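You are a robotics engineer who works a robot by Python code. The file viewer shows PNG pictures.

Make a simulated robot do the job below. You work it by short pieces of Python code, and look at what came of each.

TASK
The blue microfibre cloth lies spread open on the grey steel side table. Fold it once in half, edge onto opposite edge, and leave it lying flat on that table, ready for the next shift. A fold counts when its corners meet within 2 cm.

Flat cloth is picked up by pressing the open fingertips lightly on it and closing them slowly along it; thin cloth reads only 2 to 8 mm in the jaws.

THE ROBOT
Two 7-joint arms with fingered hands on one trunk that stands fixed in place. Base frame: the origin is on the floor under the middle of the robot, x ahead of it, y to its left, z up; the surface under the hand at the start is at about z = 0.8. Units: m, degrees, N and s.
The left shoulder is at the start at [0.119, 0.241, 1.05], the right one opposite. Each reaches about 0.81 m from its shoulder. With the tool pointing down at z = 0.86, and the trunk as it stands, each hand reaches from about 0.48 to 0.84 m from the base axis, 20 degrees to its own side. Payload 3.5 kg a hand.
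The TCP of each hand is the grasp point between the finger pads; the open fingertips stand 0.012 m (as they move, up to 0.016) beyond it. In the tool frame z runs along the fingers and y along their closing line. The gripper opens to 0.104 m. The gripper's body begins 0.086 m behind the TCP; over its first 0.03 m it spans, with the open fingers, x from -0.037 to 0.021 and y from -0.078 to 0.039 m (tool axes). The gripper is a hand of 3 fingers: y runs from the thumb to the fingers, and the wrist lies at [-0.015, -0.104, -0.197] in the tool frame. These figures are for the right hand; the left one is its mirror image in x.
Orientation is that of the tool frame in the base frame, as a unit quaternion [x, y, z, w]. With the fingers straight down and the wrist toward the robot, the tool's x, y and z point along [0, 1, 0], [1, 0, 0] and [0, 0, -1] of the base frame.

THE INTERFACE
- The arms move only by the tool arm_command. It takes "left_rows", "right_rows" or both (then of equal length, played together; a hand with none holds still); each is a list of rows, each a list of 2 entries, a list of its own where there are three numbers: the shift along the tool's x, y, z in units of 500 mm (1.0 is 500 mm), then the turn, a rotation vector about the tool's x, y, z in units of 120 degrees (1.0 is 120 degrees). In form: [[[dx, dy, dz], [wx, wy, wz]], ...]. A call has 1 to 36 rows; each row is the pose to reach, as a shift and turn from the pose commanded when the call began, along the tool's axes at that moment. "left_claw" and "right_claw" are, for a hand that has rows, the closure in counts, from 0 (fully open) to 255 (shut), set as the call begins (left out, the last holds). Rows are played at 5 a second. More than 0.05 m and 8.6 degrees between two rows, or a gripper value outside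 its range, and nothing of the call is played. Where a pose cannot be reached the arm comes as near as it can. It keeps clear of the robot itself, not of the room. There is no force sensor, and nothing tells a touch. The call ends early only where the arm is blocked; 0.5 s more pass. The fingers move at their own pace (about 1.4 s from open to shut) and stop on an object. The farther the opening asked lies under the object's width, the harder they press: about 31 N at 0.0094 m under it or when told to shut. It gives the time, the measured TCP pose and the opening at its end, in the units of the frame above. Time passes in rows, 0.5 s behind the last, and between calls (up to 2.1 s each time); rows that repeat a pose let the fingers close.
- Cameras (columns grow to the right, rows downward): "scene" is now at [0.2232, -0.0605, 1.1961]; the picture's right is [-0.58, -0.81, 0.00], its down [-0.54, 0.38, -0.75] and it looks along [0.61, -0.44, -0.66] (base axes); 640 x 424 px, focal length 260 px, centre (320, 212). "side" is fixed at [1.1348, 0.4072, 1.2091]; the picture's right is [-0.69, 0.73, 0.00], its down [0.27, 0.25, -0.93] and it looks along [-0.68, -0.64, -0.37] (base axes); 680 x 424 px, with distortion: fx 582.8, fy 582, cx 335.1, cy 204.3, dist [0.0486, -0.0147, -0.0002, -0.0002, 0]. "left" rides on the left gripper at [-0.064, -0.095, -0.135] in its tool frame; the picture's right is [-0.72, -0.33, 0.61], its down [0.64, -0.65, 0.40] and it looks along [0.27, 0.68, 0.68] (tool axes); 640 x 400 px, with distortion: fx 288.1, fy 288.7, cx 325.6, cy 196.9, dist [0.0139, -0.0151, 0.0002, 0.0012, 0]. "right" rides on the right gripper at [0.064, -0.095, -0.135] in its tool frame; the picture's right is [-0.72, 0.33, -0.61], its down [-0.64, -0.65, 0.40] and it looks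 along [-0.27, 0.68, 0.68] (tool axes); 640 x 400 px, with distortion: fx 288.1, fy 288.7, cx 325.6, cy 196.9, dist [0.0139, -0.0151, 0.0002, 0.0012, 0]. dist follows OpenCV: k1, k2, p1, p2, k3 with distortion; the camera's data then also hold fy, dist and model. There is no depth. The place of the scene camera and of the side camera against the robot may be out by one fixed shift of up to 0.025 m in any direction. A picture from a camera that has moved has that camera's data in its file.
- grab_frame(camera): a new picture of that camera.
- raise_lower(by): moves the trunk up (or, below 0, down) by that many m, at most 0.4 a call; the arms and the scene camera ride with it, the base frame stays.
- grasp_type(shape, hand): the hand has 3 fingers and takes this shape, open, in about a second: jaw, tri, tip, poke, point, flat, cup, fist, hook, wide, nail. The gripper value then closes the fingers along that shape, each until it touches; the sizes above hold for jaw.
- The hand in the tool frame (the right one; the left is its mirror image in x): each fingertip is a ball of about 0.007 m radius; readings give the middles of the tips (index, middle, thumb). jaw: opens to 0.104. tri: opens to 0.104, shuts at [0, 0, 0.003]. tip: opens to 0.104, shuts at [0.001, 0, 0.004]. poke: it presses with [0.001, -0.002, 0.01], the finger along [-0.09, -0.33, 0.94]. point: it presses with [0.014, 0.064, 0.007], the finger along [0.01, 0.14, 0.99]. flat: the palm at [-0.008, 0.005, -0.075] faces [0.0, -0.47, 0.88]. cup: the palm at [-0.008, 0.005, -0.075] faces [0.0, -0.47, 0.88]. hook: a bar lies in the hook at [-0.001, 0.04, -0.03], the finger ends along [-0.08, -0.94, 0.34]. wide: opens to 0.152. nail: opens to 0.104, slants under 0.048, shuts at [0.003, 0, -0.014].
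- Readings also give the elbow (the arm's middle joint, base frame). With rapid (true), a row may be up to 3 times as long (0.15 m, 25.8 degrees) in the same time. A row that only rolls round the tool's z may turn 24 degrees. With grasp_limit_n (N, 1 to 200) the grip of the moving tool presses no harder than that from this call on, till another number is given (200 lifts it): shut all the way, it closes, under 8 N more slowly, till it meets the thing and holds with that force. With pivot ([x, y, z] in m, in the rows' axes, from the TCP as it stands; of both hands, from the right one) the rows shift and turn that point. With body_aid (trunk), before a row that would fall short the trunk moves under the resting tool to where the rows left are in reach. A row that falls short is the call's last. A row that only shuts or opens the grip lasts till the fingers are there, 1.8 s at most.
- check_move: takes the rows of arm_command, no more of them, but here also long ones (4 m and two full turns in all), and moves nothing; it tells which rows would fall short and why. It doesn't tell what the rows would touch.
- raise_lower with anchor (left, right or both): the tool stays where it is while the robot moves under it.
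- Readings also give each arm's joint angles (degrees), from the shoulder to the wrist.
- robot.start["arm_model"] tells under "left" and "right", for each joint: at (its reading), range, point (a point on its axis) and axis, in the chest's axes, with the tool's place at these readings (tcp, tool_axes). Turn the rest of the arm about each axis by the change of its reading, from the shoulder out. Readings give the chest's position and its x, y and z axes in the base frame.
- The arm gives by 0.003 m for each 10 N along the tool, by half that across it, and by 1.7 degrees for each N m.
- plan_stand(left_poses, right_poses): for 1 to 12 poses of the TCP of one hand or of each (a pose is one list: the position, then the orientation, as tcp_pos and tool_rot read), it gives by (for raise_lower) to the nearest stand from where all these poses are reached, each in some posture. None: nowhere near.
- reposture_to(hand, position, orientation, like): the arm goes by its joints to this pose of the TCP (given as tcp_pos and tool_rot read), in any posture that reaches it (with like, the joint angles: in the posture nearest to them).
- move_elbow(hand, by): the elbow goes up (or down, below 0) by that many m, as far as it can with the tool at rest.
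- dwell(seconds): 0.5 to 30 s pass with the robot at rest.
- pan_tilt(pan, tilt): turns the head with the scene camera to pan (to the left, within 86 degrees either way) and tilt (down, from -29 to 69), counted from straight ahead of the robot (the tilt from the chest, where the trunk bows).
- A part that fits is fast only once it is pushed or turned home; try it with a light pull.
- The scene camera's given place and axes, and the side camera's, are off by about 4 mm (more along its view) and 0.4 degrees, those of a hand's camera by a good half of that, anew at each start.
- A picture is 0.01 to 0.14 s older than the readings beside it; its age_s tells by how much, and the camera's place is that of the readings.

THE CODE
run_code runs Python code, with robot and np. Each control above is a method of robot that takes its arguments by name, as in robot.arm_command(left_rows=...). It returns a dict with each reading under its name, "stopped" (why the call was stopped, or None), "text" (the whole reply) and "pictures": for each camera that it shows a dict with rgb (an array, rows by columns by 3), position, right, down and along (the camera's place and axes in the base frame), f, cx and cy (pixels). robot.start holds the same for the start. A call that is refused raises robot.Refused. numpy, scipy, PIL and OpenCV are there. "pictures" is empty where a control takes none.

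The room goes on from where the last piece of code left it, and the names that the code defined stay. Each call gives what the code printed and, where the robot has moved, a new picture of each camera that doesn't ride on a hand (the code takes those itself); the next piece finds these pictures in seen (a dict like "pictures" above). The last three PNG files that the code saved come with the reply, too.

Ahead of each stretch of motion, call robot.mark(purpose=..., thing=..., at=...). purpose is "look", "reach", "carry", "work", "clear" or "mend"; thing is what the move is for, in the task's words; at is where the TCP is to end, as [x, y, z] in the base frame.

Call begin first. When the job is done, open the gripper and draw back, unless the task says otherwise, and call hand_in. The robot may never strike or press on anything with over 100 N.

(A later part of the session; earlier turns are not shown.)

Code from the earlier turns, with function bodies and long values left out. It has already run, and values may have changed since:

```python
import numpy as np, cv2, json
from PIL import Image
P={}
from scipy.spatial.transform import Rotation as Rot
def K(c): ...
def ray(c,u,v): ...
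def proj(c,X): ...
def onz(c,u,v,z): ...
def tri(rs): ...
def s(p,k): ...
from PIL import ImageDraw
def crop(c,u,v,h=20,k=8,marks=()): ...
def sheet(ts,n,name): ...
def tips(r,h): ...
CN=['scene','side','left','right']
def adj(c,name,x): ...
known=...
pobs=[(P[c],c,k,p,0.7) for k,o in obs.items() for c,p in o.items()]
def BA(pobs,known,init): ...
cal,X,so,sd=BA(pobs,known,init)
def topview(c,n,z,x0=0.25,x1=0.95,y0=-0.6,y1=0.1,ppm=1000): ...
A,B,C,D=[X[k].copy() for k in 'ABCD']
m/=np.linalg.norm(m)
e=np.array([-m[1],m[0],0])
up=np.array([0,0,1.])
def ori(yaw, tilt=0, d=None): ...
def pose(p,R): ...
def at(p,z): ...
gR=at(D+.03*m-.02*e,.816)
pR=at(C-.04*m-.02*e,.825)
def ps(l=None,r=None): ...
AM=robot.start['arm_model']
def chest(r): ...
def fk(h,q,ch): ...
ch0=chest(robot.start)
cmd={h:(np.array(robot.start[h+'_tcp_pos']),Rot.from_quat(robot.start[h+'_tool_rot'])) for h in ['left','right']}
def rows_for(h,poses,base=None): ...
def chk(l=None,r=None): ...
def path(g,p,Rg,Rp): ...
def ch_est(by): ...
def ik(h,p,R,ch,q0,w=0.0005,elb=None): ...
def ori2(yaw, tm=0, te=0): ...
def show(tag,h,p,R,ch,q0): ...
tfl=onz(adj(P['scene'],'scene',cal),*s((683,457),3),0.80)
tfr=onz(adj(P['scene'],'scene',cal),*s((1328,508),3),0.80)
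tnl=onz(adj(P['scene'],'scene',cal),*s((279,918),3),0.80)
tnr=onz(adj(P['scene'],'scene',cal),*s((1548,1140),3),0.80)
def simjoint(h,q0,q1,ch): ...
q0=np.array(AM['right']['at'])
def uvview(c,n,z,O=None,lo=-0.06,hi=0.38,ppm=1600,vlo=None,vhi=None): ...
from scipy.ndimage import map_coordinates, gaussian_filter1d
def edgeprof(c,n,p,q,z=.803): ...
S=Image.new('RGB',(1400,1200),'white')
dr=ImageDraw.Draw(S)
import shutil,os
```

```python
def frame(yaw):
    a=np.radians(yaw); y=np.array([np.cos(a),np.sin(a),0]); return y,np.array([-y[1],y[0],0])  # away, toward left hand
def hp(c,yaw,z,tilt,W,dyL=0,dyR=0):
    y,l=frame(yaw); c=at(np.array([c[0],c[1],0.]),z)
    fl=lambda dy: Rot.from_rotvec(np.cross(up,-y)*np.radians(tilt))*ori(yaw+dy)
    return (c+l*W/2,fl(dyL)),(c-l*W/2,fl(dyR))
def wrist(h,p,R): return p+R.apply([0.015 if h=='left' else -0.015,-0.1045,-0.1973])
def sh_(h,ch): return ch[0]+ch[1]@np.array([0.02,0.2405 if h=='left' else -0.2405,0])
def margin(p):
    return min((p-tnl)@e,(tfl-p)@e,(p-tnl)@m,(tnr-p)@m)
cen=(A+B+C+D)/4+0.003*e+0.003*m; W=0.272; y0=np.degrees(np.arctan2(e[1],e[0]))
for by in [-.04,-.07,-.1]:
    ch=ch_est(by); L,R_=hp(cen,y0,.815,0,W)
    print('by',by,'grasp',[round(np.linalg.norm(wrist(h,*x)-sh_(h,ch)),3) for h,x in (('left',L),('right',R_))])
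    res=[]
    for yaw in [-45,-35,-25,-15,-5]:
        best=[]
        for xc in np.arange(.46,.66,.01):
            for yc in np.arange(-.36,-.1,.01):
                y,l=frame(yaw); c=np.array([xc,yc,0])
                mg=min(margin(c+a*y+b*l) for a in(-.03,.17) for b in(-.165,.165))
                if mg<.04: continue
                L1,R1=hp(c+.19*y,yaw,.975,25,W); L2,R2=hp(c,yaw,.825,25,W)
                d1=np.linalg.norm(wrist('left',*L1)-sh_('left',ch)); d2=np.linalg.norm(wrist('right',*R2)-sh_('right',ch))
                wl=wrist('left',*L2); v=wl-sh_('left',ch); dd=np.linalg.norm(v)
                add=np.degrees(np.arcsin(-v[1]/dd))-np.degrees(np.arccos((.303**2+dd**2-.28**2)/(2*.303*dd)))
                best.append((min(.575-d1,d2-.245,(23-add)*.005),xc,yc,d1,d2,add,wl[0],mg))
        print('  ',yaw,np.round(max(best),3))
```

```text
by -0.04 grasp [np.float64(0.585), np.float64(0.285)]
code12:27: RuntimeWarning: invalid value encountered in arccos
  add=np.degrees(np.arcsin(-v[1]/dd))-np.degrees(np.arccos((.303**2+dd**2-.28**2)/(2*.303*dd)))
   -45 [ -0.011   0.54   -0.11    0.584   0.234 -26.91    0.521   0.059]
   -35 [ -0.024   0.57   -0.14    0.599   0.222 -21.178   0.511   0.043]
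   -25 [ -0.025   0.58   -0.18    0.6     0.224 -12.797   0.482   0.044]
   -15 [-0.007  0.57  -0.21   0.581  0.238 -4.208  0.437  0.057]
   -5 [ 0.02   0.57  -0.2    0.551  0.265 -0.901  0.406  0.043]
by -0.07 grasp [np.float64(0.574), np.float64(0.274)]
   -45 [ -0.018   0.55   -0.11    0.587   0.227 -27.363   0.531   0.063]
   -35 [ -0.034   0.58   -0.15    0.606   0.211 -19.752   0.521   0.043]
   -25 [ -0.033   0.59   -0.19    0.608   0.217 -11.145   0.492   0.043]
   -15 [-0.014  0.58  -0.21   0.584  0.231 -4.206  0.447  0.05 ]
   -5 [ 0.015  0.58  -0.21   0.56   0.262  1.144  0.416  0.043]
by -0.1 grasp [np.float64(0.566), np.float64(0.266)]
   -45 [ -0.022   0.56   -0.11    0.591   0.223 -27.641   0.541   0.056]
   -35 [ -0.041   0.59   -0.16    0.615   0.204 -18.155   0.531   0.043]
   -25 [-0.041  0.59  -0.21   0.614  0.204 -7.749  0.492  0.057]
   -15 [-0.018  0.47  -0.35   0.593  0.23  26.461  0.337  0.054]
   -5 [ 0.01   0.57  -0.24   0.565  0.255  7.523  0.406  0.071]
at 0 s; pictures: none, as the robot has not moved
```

```python
from scipy.spatial.transform import Slerp
GL=at((A+D)/2+0.030*m,.815); GR=at((B+C)/2-0.018*m,.815)
W=np.linalg.norm(GL-GR); cen=(GL+GR)/2
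l0=(GL-GR)/W; y0=np.degrees(np.arctan2(l0[1],l0[0]))-90
print(GL,GR,W,y0)
def ease(t): return t*t*(3-2*t)
def seg(a,b,n,f=ease):
    sl=Slerp([0,1],Rot.concatenate([a[1],b[1]]))
    return [(a[0]+(b[0]-a[0])*f(k/n),sl(f(k/n))) for k in range(1,n+1)]
def simpath(h,poses,ch,q0,every=1):
    q=np.array(q0,float)
    for i,(p,R) in enumerate(poses):
        q,ep,er,pts=ik(h,p,R,ch,q,w=0.001)
        if i%every==0 or i==len(poses)-1: print(h,i,np.round(p,3),np.round(q).astype(int),f"{ep*1000:.1f}mm {er:.1f}deg",'elbow',np.round(pts[3],2),f"{np.linalg.norm(pts[5]-pts[1]):.3f}")
    return q
hL=(at(GL-0.042*e,.958),ori(y0)); hR=(at(GR-0.0*e,.958),ori(y0))
pl=seg(cmd['left'],hL,9); pr=seg(cmd['right'],hR,9)
print(chk(pl,pr))
qL=simpath('left',pl,ch0,AM['left']['at'],4); qR=simpath('right',pr,ch0,AM['right']['at'],4)
ch=ch_est(-.085)
yf=-3; cf=np.array([.575,-.225,0]); yv,_=frame(yf)
keys=[(cen,y0,.815,0)]+[(cen+(cf+.19*yv-cen)*t**1.5,y0+(yf-y0)*t**1.5,.815+.16*t,28*t) for t in (.2,.4,.6,.8,1)]+[(cf+.19*(1-t)*yv,yf,.975-.15*t,28) for t in (.25,.5,.75,1)]
LL=[hp(*k,W)[0] for k in keys]; RR=[hp(*k,W)[1] for k in keys]
simpath('left',LL,ch,qL); simpath('right',RR,ch,qR)
print(ps(l=[pose(*LL[-1])],r=[pose(*RR[-1])]),ps(l=[pose(*LL[5])],r=[pose(*RR[5])]),ps(l=[pose(*LL[0])],r=[pose(*RR[0])]))
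print(chk([hL,LL[-1]],[hR,RR[0],RR[5],RR[-1]][:2]))
print(chk(r=[hR,RR[0],RR[5],RR[-1]]))
```

```text
[ 0.6944 -0.1504  0.815 ] [ 0.4978 -0.3444  0.815 ] 0.2762041341769389 -45.38033765350626
every row is in reach
left fingertips at the last pose, as now bent (base frame): [[0.701, -0.166, 0.956], [0.713, -0.154, 0.955], [0.623, -0.078, 0.957]]
right fingertips at the last pose, as now bent (base frame): [[0.542, -0.381, 0.954], [0.531, -0.394, 0.953], [0.456, -0.302, 0.955]]
left 0 [0.571 0.007 0.961] [  94    7  -55   98   40 -113   63] 0.0mm 0.0deg elbow [0.42 0.25 1.  ] 0.423
left 4 [ 0.625 -0.065  0.959] [ 97  -1 -55  75  46 -91  34] 0.0mm 0.0deg elbow [0.42 0.21 1.02] 0.496
left 8 [ 0.665 -0.12   0.958] [105 -15 -51  39  56 -76   2] 0.0mm 0.0deg elbow [0.41 0.14 1.06] 0.565
right 0 [ 0.479 -0.337  1.005] [  80   68  -24  126 -104  106 -135] 0.0mm 0.0deg elbow [ 0.24 -0.52  1.02] 0.315
right 4 [ 0.49  -0.341  0.978] [  87   65  -38  128 -116  115 -110] 0.0mm 0.0deg elbow [ 0.26 -0.51  1.02] 0.305
right 8 [ 0.498 -0.344  0.958] [ 108   65  -69  126 -115  115  -86] 0.0mm 0.0deg elbow [ 0.27 -0.5   1.07] 0.314
left 0 [ 0.694 -0.15   0.815] [105 -18 -54  38  52 -70   3] 0.0mm 0.0deg elbow [0.44 0.12 0.95] 0.567
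left 1 [ 0.703 -0.143  0.847] [104 -13 -53  49  48 -70  11] 0.0mm 0.0deg elbow [0.44 0.15 0.94] 0.551
left 2 [ 0.717 -0.131  0.879] [104 -10 -53  56  42 -71  21] 0.0mm 0.0deg elbow [0.45 0.16 0.94] 0.538
left 3 [ 0.734 -0.117  0.911] [105  -9 -53  60  34 -72  32] 0.0mm 0.0deg elbow [0.45 0.17 0.95] 0.531
left 4 [ 0.753 -0.105  0.943] [108 -10 -55  59  25 -74  42] 0.0mm 0.0deg elbow [0.45 0.16 0.97] 0.533
left 5 [ 0.772 -0.097  0.975] [113 -15 -57  51  16 -75  52] 0.0mm 0.0deg elbow [0.44 0.14 0.99] 0.548
left 6 [ 0.725 -0.095  0.938] [105  -9 -61  72  13 -87  59] 0.0mm 0.0deg elbow [0.45 0.17 0.95] 0.502
left 7 [ 0.677 -0.092  0.9  ] [ 99  -5 -64  87   9 -95  64] 0.0mm 0.0deg elbow [0.45 0.19 0.91] 0.459
left 8 [ 0.63  -0.09   0.862] [  93   -4  -69   99    5 -102   69] 0.0mm 0.0deg elbow [0.44 0.19 0.88] 0.421
left 9 [ 0.582 -0.087  0.825] [  88   -3  -75  108    1 -108   74] 0.0mm 0.0deg elbow [0.43 0.2  0.85] 0.388
right 0 [ 0.498 -0.344  0.815] [ 104   72  -70  138 -120  111  -79] 0.0mm 0.0deg elbow [ 0.28 -0.52  0.96] 0.264
right 1 [ 0.52  -0.35   0.847] [ 107   70  -69  136 -123  111  -85] 0.0mm 0.0deg elbow [ 0.28 -0.52  0.97] 0.271
right 2 [ 0.56  -0.358  0.879] [ 110   69  -69  131 -128  105  -97] 0.0mm 0.0deg elbow [ 0.29 -0.51  0.98] 0.296
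right 3 [ 0.615 -0.366  0.911] [ 112   68  -68  122 -132   93 -110] 0.0mm 0.0deg elbow [ 0.29 -0.51  0.98] 0.333
right 4 [ 0.681 -0.372  0.943] [ 112   65  -68  108 -132   77 -124] 0.0mm 0.0deg elbow [ 0.31 -0.5   0.98] 0.387
right 5 [ 0.758 -0.373  0.975] [ 113   58  -66   88 -126   59 -144] 0.0mm 0.0deg elbow [ 0.34 -0.48  0.98] 0.457
right 6 [ 0.71  -0.37   0.938] [ 108   67  -67  104 -130   59 -135] 0.0mm 0.0deg elbow [ 0.3  -0.51  0.97] 0.403
right 7 [ 0.663 -0.368  0.9  ] [ 103   77  -68  117 -135   56 -126] 0.0mm 0.0deg elbow [ 0.25 -0.53  0.97] 0.351
right 8 [ 0.615 -0.365  0.862] [  98   85  -72  129 -143   53 -116] 0.0mm 0.0deg elbow [ 0.21 -0.54  0.97] 0.303
right 9 [ 0.568 -0.363  0.825] [  94   94  -77  138 -154   50 -106] 0.0mm 0.0deg elbow [ 0.17 -0.54  0.97] 0.260
by: 0.0 by: -0.1 by: None
every row is in reach
left fingertips at the last pose, as now bent (base frame): [[0.634, -0.095, 0.851], [0.636, -0.079, 0.851], [0.531, -0.084, 0.797]]
right fingertips at the last pose, as now bent (base frame): [[0.542, -0.381, 0.811], [0.531, -0.393, 0.81], [0.456, -0.302, 0.812]]
every row is in reach
right fingertips at the last pose, as now bent (base frame): [[0.62, -0.359, 0.849], [0.621, -0.376, 0.848], [0.516, -0.36, 0.795]]
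at 0 s; pictures: scene, side
```

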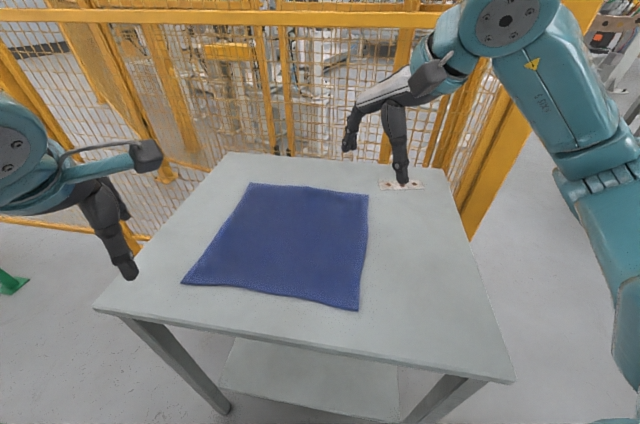

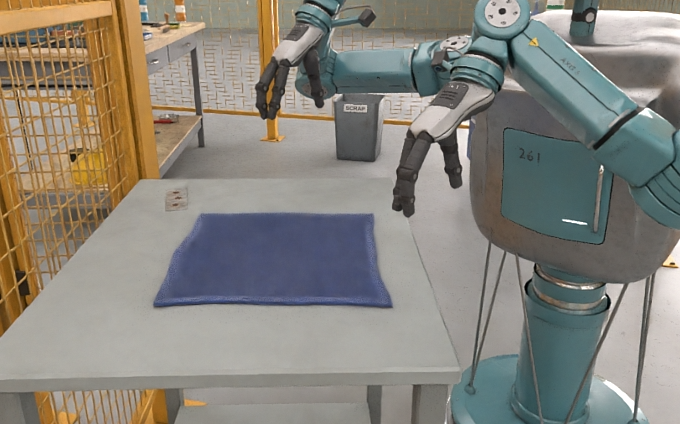

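```python
def rep(r):
    print('t',r['t'],'stopped',r['stopped'])
    for h in ['left','right']:
        p=np.array(r[h+'_tcp_pos']); R=Rot.from_quat(r[h+'_tool_rot'])
        print(h,p,'err mm',np.round((p-cmd[h][0])*1000,1),'rot err',np.round(np.degrees((cmd[h][1].inv()*R).as_rotvec()),2),'w',r[h+'_gripper_width'],'q',r[h+'_joint angles'],'elbow',r[h+'_elbow'])
        print('    tips',r[h+'_fingertips'],'tip z',np.round(tips(r,h)[:,2],4))
def go(l=None,r=None,**kw):
    global last
    if l: kw['left_rows']=rows_for('left',l)
    if r: kw['right_rows']=rows_for('right',r)
    last=robot.arm_command(**kw)
    if l: cmd['left']=l[-1]
    if r: cmd['right']=r[-1]
    rep(last); return last
robot.mark(purpose='reach',thing='blue microfibre cloth',at=[float(v) for v in GL])
pl=seg(cmd['left'],hL,10); pr=seg(cmd['right'],hR,10)
r=go(pl,pr,left_claw=105,right_claw=105)
print(r['chest position'])
for by in [-.07,-.085]:
    for h in ['left','right']:
        p,R=cmd[h]; simpath(h,[(p+up*by,R),({'left':GL,'right':GR}[h],R)],ch_est(by),r[h+'_joint angles'])
```

```text
t 2.5 stopped None
left [ 0.6644 -0.1193  0.9583] err mm [-0.5  1.2  0.3] rot err [-0.04  0.11  0.06] w 0.0612 q [110.7, -11.7, -68.1, 39.7, 73.1, -69.7, 5.0] elbow [0.4085, 0.1489, 1.0818]
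    tips [[-0.0065, 0.0373, 0.0039], [0.0113, 0.0384, 0.0034], [0.0001, -0.039, 0.0034]] tip z [0.9544 0.955  0.9549]
right [ 0.4976 -0.3457  0.9572] err mm [-0.2 -1.3 -0.8] rot err [-0.04  0.11  0.06] w 0.0609 q [107.1, 65.4, -68.1, 126.3, -115.0, 115.2, -86.2] elbow [0.2691, -0.504, 1.067]
    tips [[0.0059, 0.0369, 0.0048], [-0.0106, 0.0361, 0.0036], [0.0003, -0.0381, 0.0026]] tip z [0.9524 0.9536 0.9546]
[0.0996, 0.0006, 1.0539]
left 0 [ 0.665 -0.12   0.888] [113  -6 -69  56  70 -73  15] 0.0mm 0.0deg elbow [0.45 0.18 1.  ] 0.539
left 1 [ 0.694 -0.15   0.815] [108 -17 -70  34  69 -62   4] 0.0mm 0.0deg elbow [0.43 0.13 0.98] 0.571
right 0 [ 0.498 -0.344  0.888] [ 116   69  -72  133 -111  115  -82] 0.0mm 0.0deg elbow [ 0.28 -0.51  1.  ] 0.285
right 1 [ 0.498 -0.344  0.815] [ 107   72  -79  137 -122  107  -77] 0.0mm 0.0deg elbow [ 0.27 -0.52  0.98] 0.268
left 0 [ 0.665 -0.12   0.873] [113  -5 -69  59  69 -73  17] 0.0mm 0.0deg elbow [0.45 0.19 0.99] 0.534
left 1 [ 0.694 -0.15   0.815] [110 -15 -70  38  68 -64   7] 0.0mm 0.0deg elbow [0.44 0.13 0.97] 0.567
right 0 [ 0.498 -0.344  0.873] [ 118   70  -72  134 -110  115  -81] 0.0mm 0.0deg elbow [ 0.28 -0.52  0.99] 0.279
right 1 [ 0.498 -0.344  0.815] [ 111   72  -78  138 -119  109  -77] 0.0mm 0.0deg elbow [ 0.27 -0.52  0.97] 0.264
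at 3 s; pictures: scene, side
```

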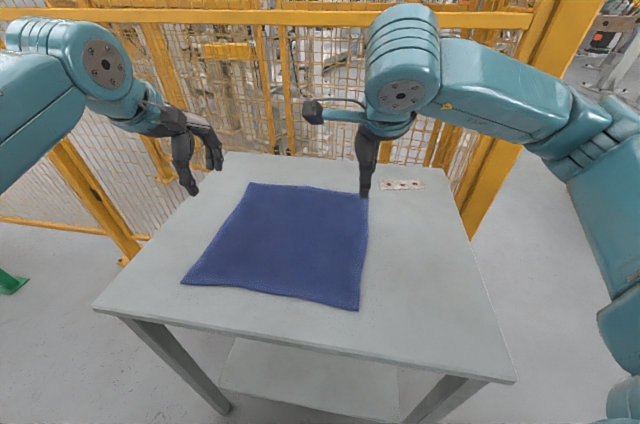

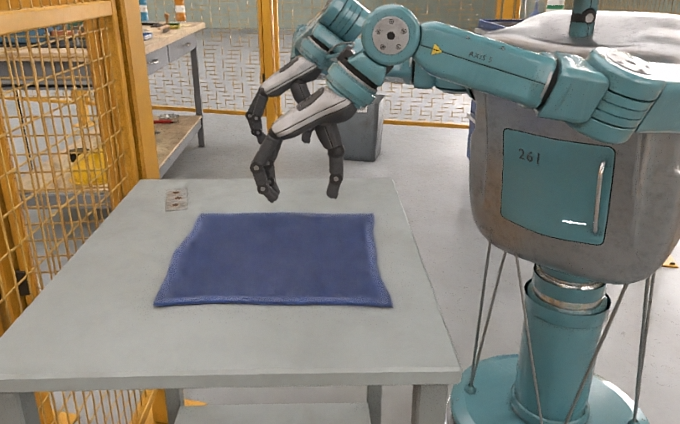

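```python
def grab(cs=CN): return {c:robot.grab_frame(camera=c)['pictures'][c] for c in cs}
P1=grab(); r1=last
r=robot.raise_lower(by=-0.08); last=r
for h in cmd: cmd[h]=(cmd[h][0]-0.08*up,cmd[h][1])
rep(r); print(r['chest position'],r['chest axes'],r['head pan, tilt'],r['trunk travel left (down, up)'])
P2=grab(); r2=r
def pair(Pp,name,k=1.5):
    Image.fromarray(np.vstack([Pp['left']['rgb'],Pp['right']['rgb']])).resize((int(640*k),int(800*k)),Image.LANCZOS).save(name)
Image.fromarray(np.hstack([np.vstack([Q['left']['rgb'],Q['right']['rgb']]) for Q in (P1,P2)])).resize((1920,1200),Image.LANCZOS).save('hands.png')
sheet([uvview(Q[c],c,.803,ppm=1300) for Q in (P1,P2) for c in ['scene','left','right']],3,'top.png')
```

```text
t 4.1 stopped None
left [ 0.6655 -0.12    0.8794] err mm [0.6 0.5 1.4] rot err [-0.21 -0.09 -0.15] w 0.0612 q [102.2, -13.6, -42.5, 57.9, 43.8, -86.5, 7.8] elbow [0.4394, 0.1484, 0.9375]
    tips [[-0.0065, 0.0373, 0.0039], [0.0113, 0.0384, 0.0034], [0.0001, -0.039, 0.0034]] tip z [0.8756 0.8761 0.8759]
right [ 0.4964 -0.3447  0.876 ] err mm [-1.4 -0.3 -2. ] rot err [-0.19  0.17 -0.05] w 0.0609 q [119.0, 69.9, -72.7, 133.7, -109.7, 115.1, -81.7] elbow [0.2842, -0.5128, 0.9927]
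    tips [[0.0059, 0.0369, 0.0048], [-0.0106, 0.0361, 0.0036], [0.0003, -0.0381, 0.0026]] tip z [0.8713 0.8725 0.8733]
[0.1364, 0.0006, 0.9761] [[0.9258, 0.0, -0.3781], [0.0, 1.0, 0.0], [0.3781, 0.0, 0.9258]] [-35.7, 41.3] [-0.07, 0.684]
at 4 s; pictures: scene, side, hands.png, top.png
```

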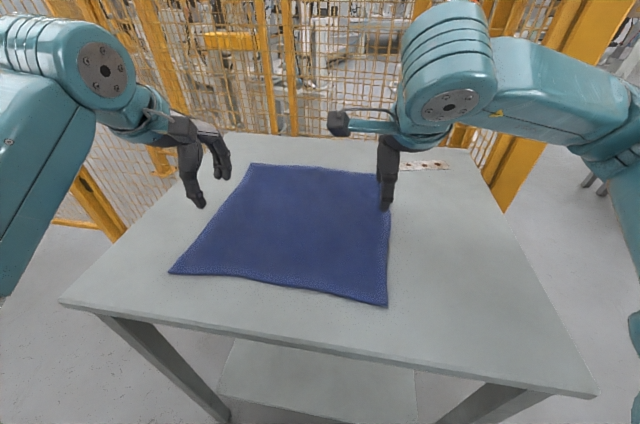

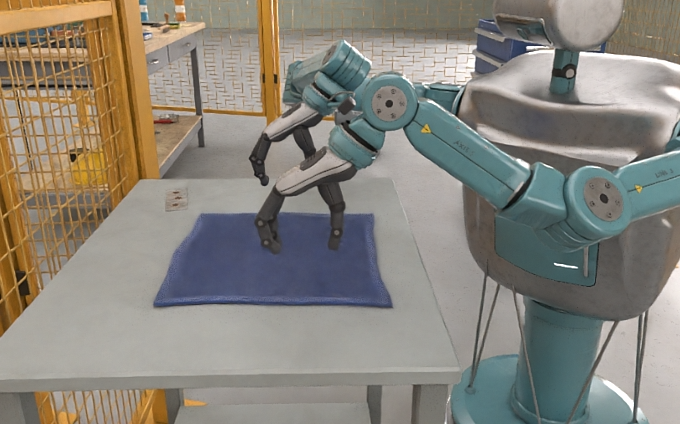

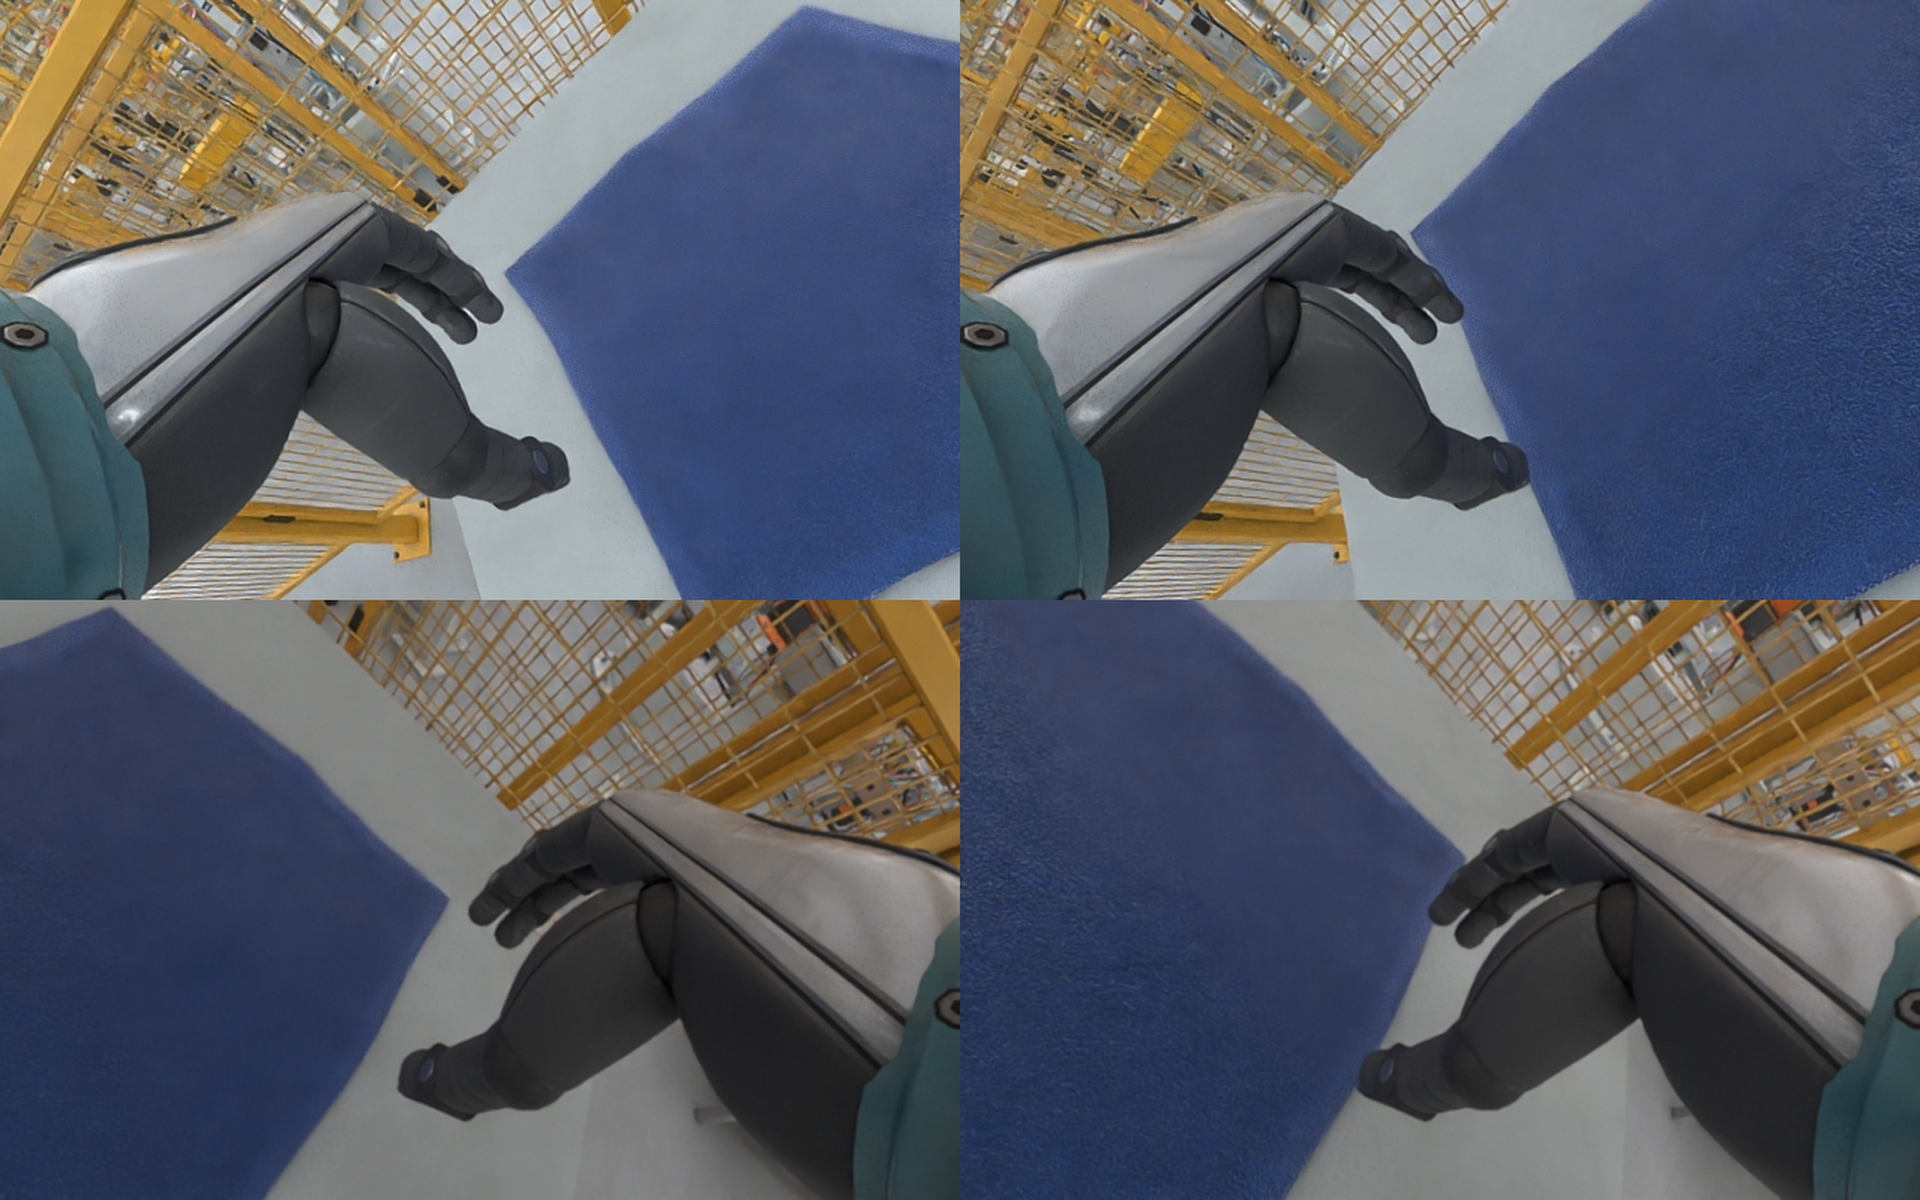

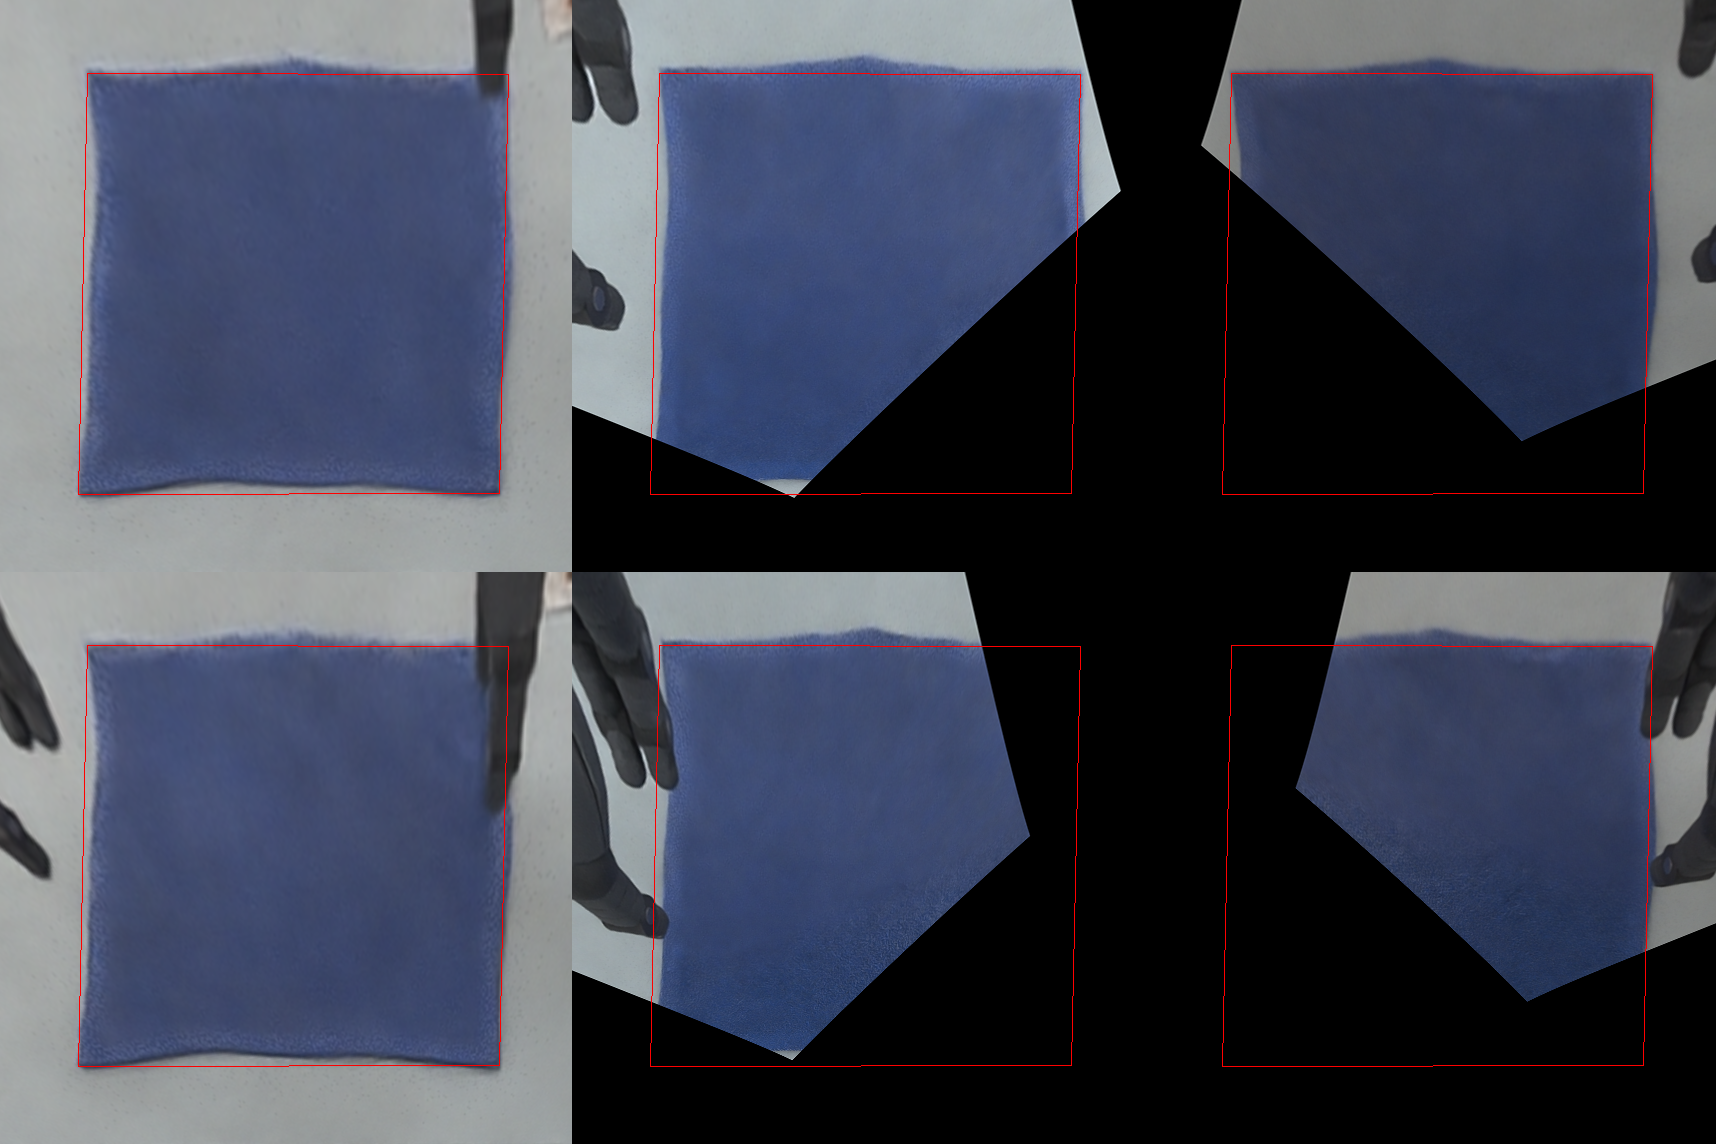

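```python
new=[(P1['left'],'left','D',s((505,273),1.5)),(P1['left'],'left','C',s((805,5),1.5)),(P1['right'],'right','C',s((449,299),1.5)),(P1['right'],'right','D',s((112,7),1.5)),
(P2['left'],'left','D',s((451,234),1.5)),(P2['right'],'right','C',s((503,259),1.5)),
(P1['left'],'left','K',s((627,152),1.5)),(P1['right'],'right','K',s((305,163),1.5)),(P2['left'],'left','K',s((589,88),1.5)),(P2['right'],'right','K',s((345,92),1.5)),
(P2['scene'],'scene','A',(168,272)),(P2['scene'],'scene','B',(387.5,307.5)),(P2['scene'],'scene','D',(251,162.5))]
sheet([crop(c,*p,marks=[p]) for c,n,k,p in new],5,'corners.png')
init2=dict(X); init2['K']=(C+D)/2+.01*e
cal2,X2,so,sd=BA(pobs+[(c,n,k,p,1.5 if k=='K' else .7) for c,n,k,p in new],known,init2)
print('z',cal2[27],'+-',sd[27],'cost',so.cost,len(so.fun)); print(X2); print(cal2[:3]); print(cal2[3:27].reshape(4,6))
print('shift of the middle along e',((X2['A']+X2['D']-A-D)/2)@e,((X2['B']+X2['C']-B-C)/2)@e)
for c,n,k,p in new: print(n,k,np.round(proj(adj(c,n,cal2),X2[k])[0]-p,1))
```

```text
z 0.8020001590121472 +- 0.0010968711519341858 cost 17.64626008805551 109
{'A': array([ 0.6043, -0.0117,  0.8009]), 'B': array([ 0.373 , -0.2403,  0.802 ]), 'C': array([ 0.596 , -0.4737,  0.8026]), 'D': array([ 0.8268, -0.2477,  0.8024]), 'K': array([ 0.7211, -0.3675,  0.8026])}
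[ 0.016  -0.0039  0.0139]
[[ 0.0009  0.0003 -0.0046 -0.003  -0.001  -0.0028]
 [-0.0015  0.001  -0.0031 -0.0018 -0.0026  0.0015]
 [ 0.0005  0.0008 -0.0005 -0.0034  0.0002  0.0006]
 [ 0.0024  0.0011  0.0021 -0.0038  0.0038 -0.0012]]
shift of the middle along e 0.00013351380830989865 -0.0003773181267152373
left D [-0.   0.5]
left C [-0.1  0.6]
right C [-0.5 -0.3]
right D [-0.2  0.5]
left D [-0.6  0.4]
right C [1.4 0.4]
left K [ 1.2 -0.7]
right K [ 0.5 -1. ]
left K [-0.6  0.5]
right K [-0.7  0.5]
scene A [-0.4  0.6]
scene B [ 0.2 -0.6]
scene D [ 0.1 -0.3]
at 4 s; pictures: corners.png
```

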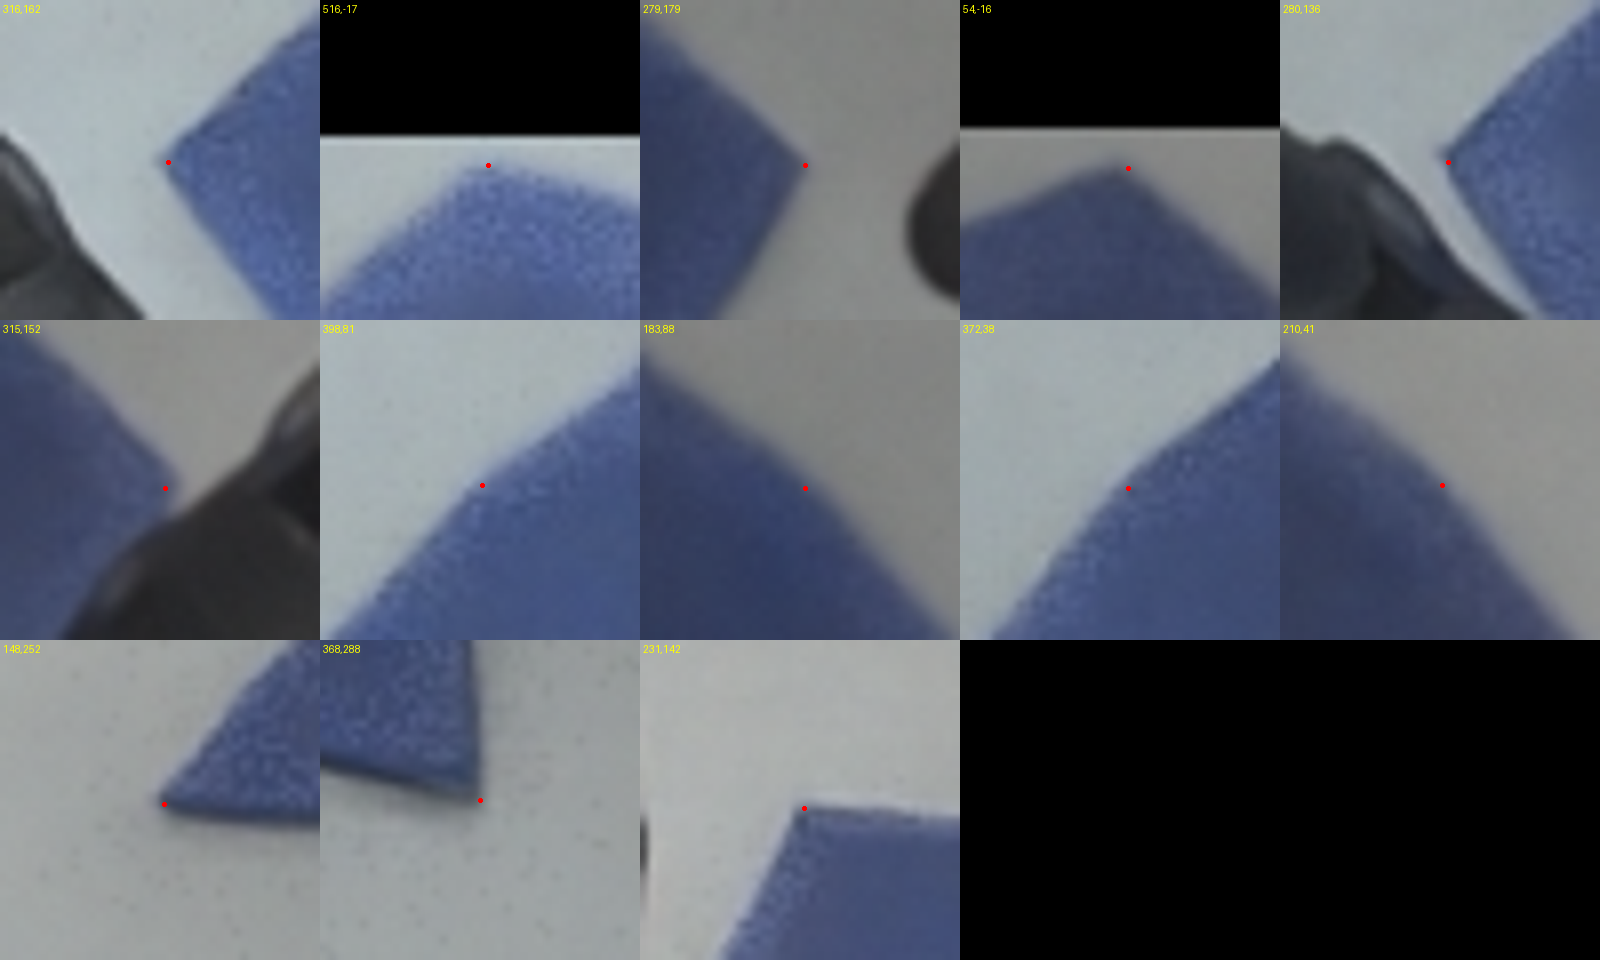

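```python
cal=cal2
zg=0.811
def down(h,G,n=8):
    p0,R=cmd[h]; out=[]
    for k in range(1,n+1):
        t=k/n; p=p0+(G-p0)*ease(min(1,t/0.7)); p[2]=p0[2]+(zg-p0[2])*ease(t**0.85)
        out.append((p,R))
    return out
pl=down('left',GL); pr=down('right',GR)
print(np.round([p[2] for p,_ in pl],4))
t=chk(pl,pr); print(t)
if t.startswith('every row'):
    r=go(pl,pr)
    P3=grab(); r3=r; pair(P3,'hands.png',2)
    for h in cmd: print(h,'fk',fk(h,r[h+'_joint angles'],chest(r))[0],'earlier fk-err',fk(h,r2[h+'_joint angles'],chest(r2))[0]-r2[h+'_tcp_pos'],fk(h,r1[h+'_joint angles'],chest(r1))[0]-r1[h+'_tcp_pos'])
```

```text
[0.8728 0.8629 0.8511 0.839  0.828  0.8191 0.8131 0.811 ]
every row is in reach
left fingertips at the last pose, as now bent (base frame): [[0.716, -0.181, 0.808], [0.728, -0.169, 0.808], [0.666, -0.122, 0.809]]
right fingertips at the last pose, as now bent (base frame): [[0.527, -0.366, 0.806], [0.515, -0.378, 0.806], [0.471, -0.317, 0.807]]
t 6.1 stopped None
left [ 0.6937 -0.15    0.8124] err mm [-0.7  0.4  1.4] rot err [-0.42 -0.17 -0.15] w 0.0612 q [108.5, -16.1, -66.3, 38.0, 64.2, -64.8, 6.2] elbow [0.439, 0.1348, 0.9637]
    tips [[-0.0061, 0.0384, 0.004], [0.0113, 0.0384, 0.0034], [-0.0001, -0.0376, 0.0027]] tip z [0.8087 0.8092 0.8094]
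right [ 0.4969 -0.3427  0.8146] err mm [-0.9  1.7  3.6] rot err [-0.24  0.27 -0.05] w 0.0612 q [110.8, 72.6, -78.5, 137.8, -119.3, 108.0, -77.3] elbow [0.271, -0.5167, 0.9737]
    tips [[0.0059, 0.0369, 0.0048], [-0.0106, 0.0361, 0.0036], [0.0005, -0.0393, 0.0025]] tip z [0.81   0.8111 0.8119]
left fk [ 0.6922 -0.1505  0.814 ] earlier fk-err [-0.0008  0.0007 -0.    ] [-0.0008 -0.0005 -0.0001]
right fk [ 0.495  -0.3434  0.8138] earlier fk-err [0.0014 0.0012 0.001 ] [-0.0011  0.0012 -0.0006]
at 6 s; pictures: scene, side, hands.png
```

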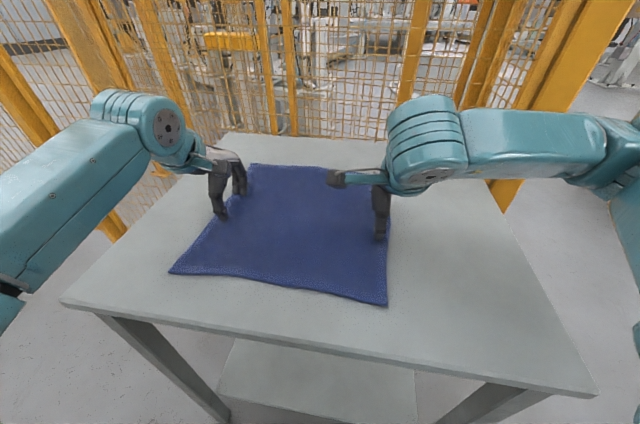

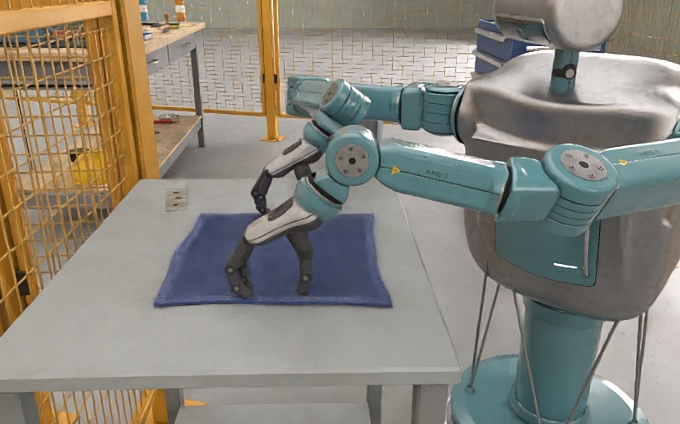

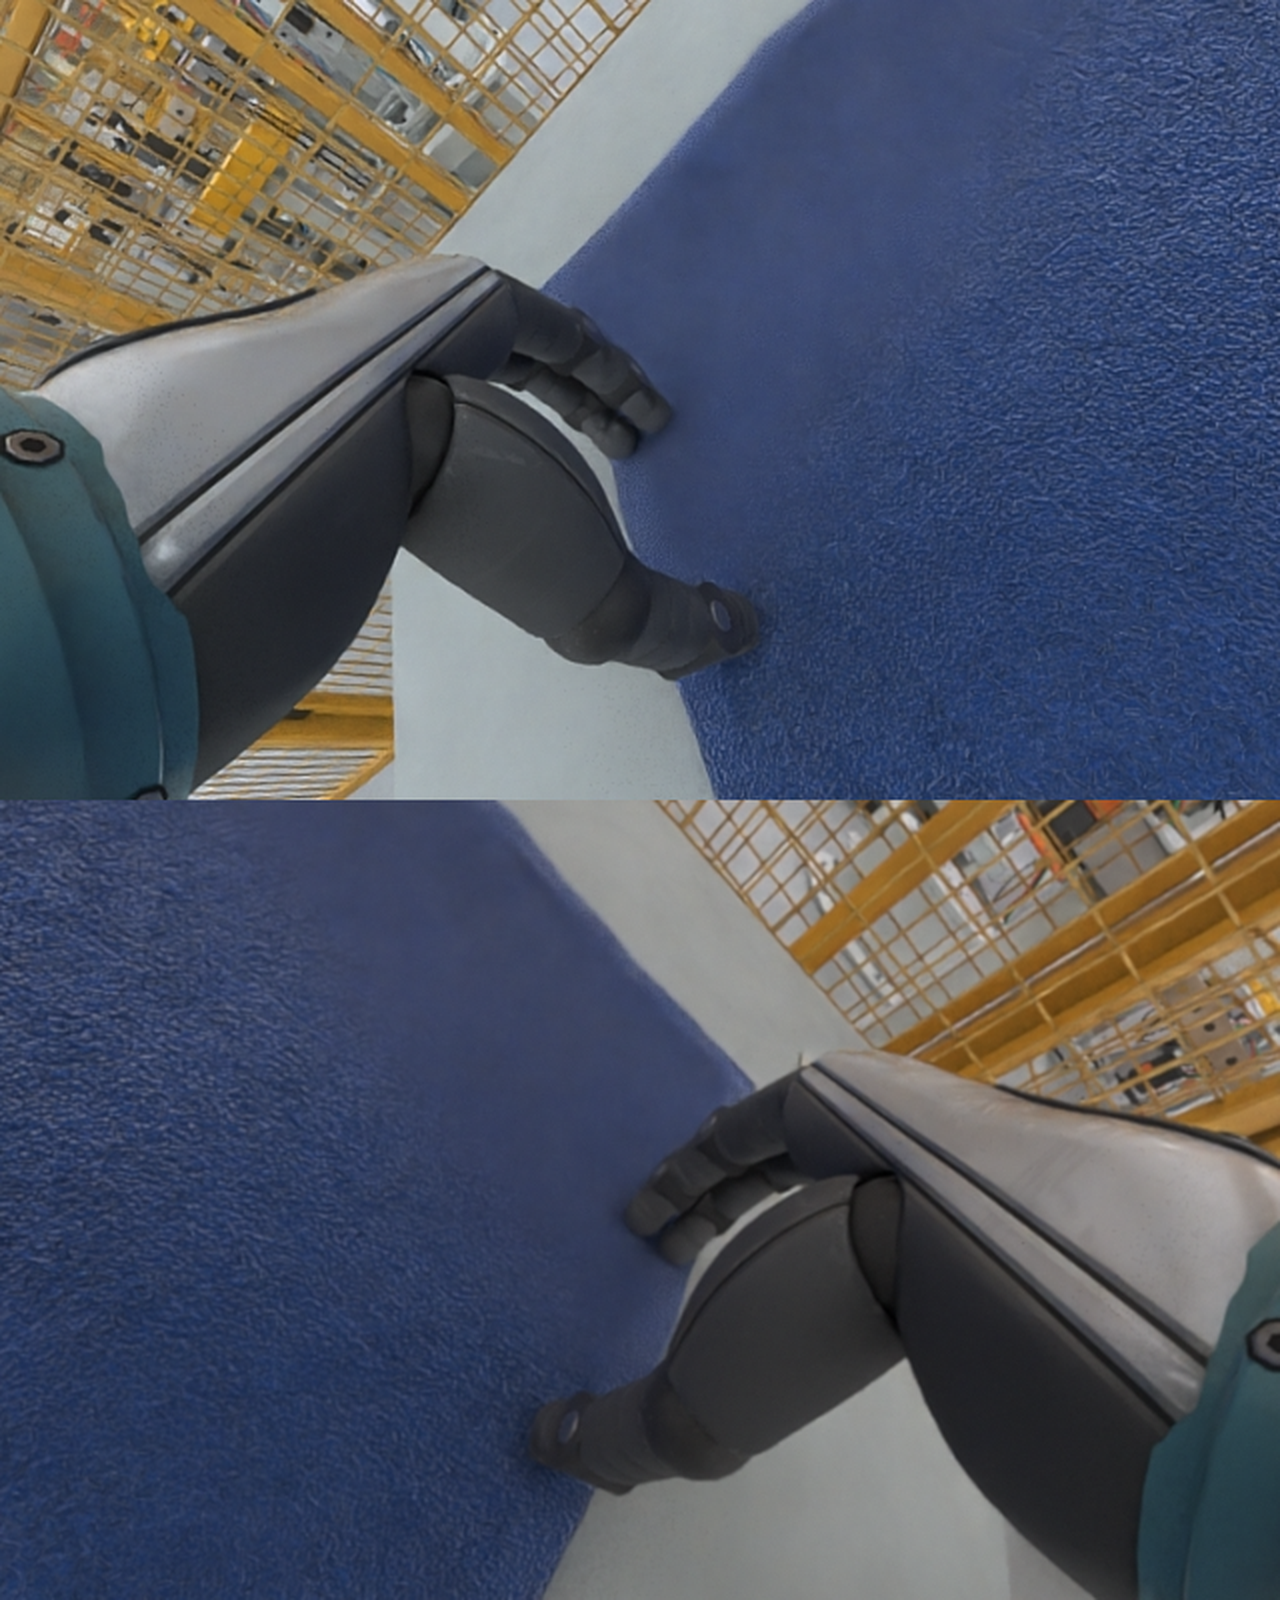

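```python
robot.mark(purpose='work',thing='blue microfibre cloth',at=[float(GL[0]),float(GL[1]),0.811])
pl=[(cmd['left'][0]-0.001*up,cmd['left'][1]*Rot.from_euler('x',-.4,degrees=True))]
pr=[(cmd['right'][0]-0.001*up,cmd['right'][1]*Rot.from_euler('x',-.5,degrees=True))]
r=go(pl,pr,left_claw=125,right_claw=125)
r=go(pl,pr,left_claw=150,right_claw=150)
P4=grab(); pair(P4,'hands.png',2)
sheet([uvview(P4[c],c,.802) for c in CN],2,'top.png')
```

```text
t 6.7 stopped None
left [ 0.6934 -0.1508  0.8122] err mm [-1.  -0.4  2.2] rot err [ 0.08 -0.13 -0.15] w 0.0363 q [108.3, -16.0, -66.4, 38.1, 64.2, -64.8, 6.3] elbow [0.4358, 0.1323, 0.9625]
    tips [[-0.0059, 0.0174, 0.0009], [0.0105, 0.0254, 0.0014], [-0.002, -0.0091, -0.0019]] tip z [0.8114 0.8109 0.8141]
right [ 0.4973 -0.3442  0.8128] err mm [-0.5  0.2  2.8] rot err [-0.14  0.36 -0.05] w 0.0374 q [110.5, 72.6, -78.8, 138.0, -120.0, 107.9, -77.0] elbow [0.273, -0.5197, 0.9693]
    tips [[0.0048, 0.0179, 0.0011], [-0.0103, 0.0249, 0.0006], [0.0019, -0.0095, -0.0016]] tip z [0.8119 0.8124 0.8143]
t 8.3 stopped None
left [ 0.6931 -0.1502  0.8128] err mm [-1.3  0.2  2.8] rot err [-0.01  0.08 -0.05] w 0.0348 q [108.1, -15.5, -66.4, 39.2, 63.9, -64.8, 6.7] elbow [0.4384, 0.1361, 0.9591]
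    tips [[-0.0064, 0.0198, 0.0024], [0.0113, 0.0248, 0.0024], [-0.001, -0.0152, 0.0008]] tip z [0.8105 0.8106 0.8119]
right [ 0.4964 -0.3443  0.8136] err mm [-1.4  0.1  3.6] rot err [-0.1   0.25 -0.05] w 0.0386 q [110.6, 72.5, -78.6, 137.9, -119.8, 108.1, -77.2] elbow [0.2761, -0.5206, 0.9725]
    tips [[0.006, 0.0258, 0.0025], [-0.0113, 0.0257, 0.0029], [-0.0004, -0.0223, 0.0027]] tip z [0.8114 0.8109 0.8107]
at 9 s; pictures: scene, side, hands.png, top.png
```

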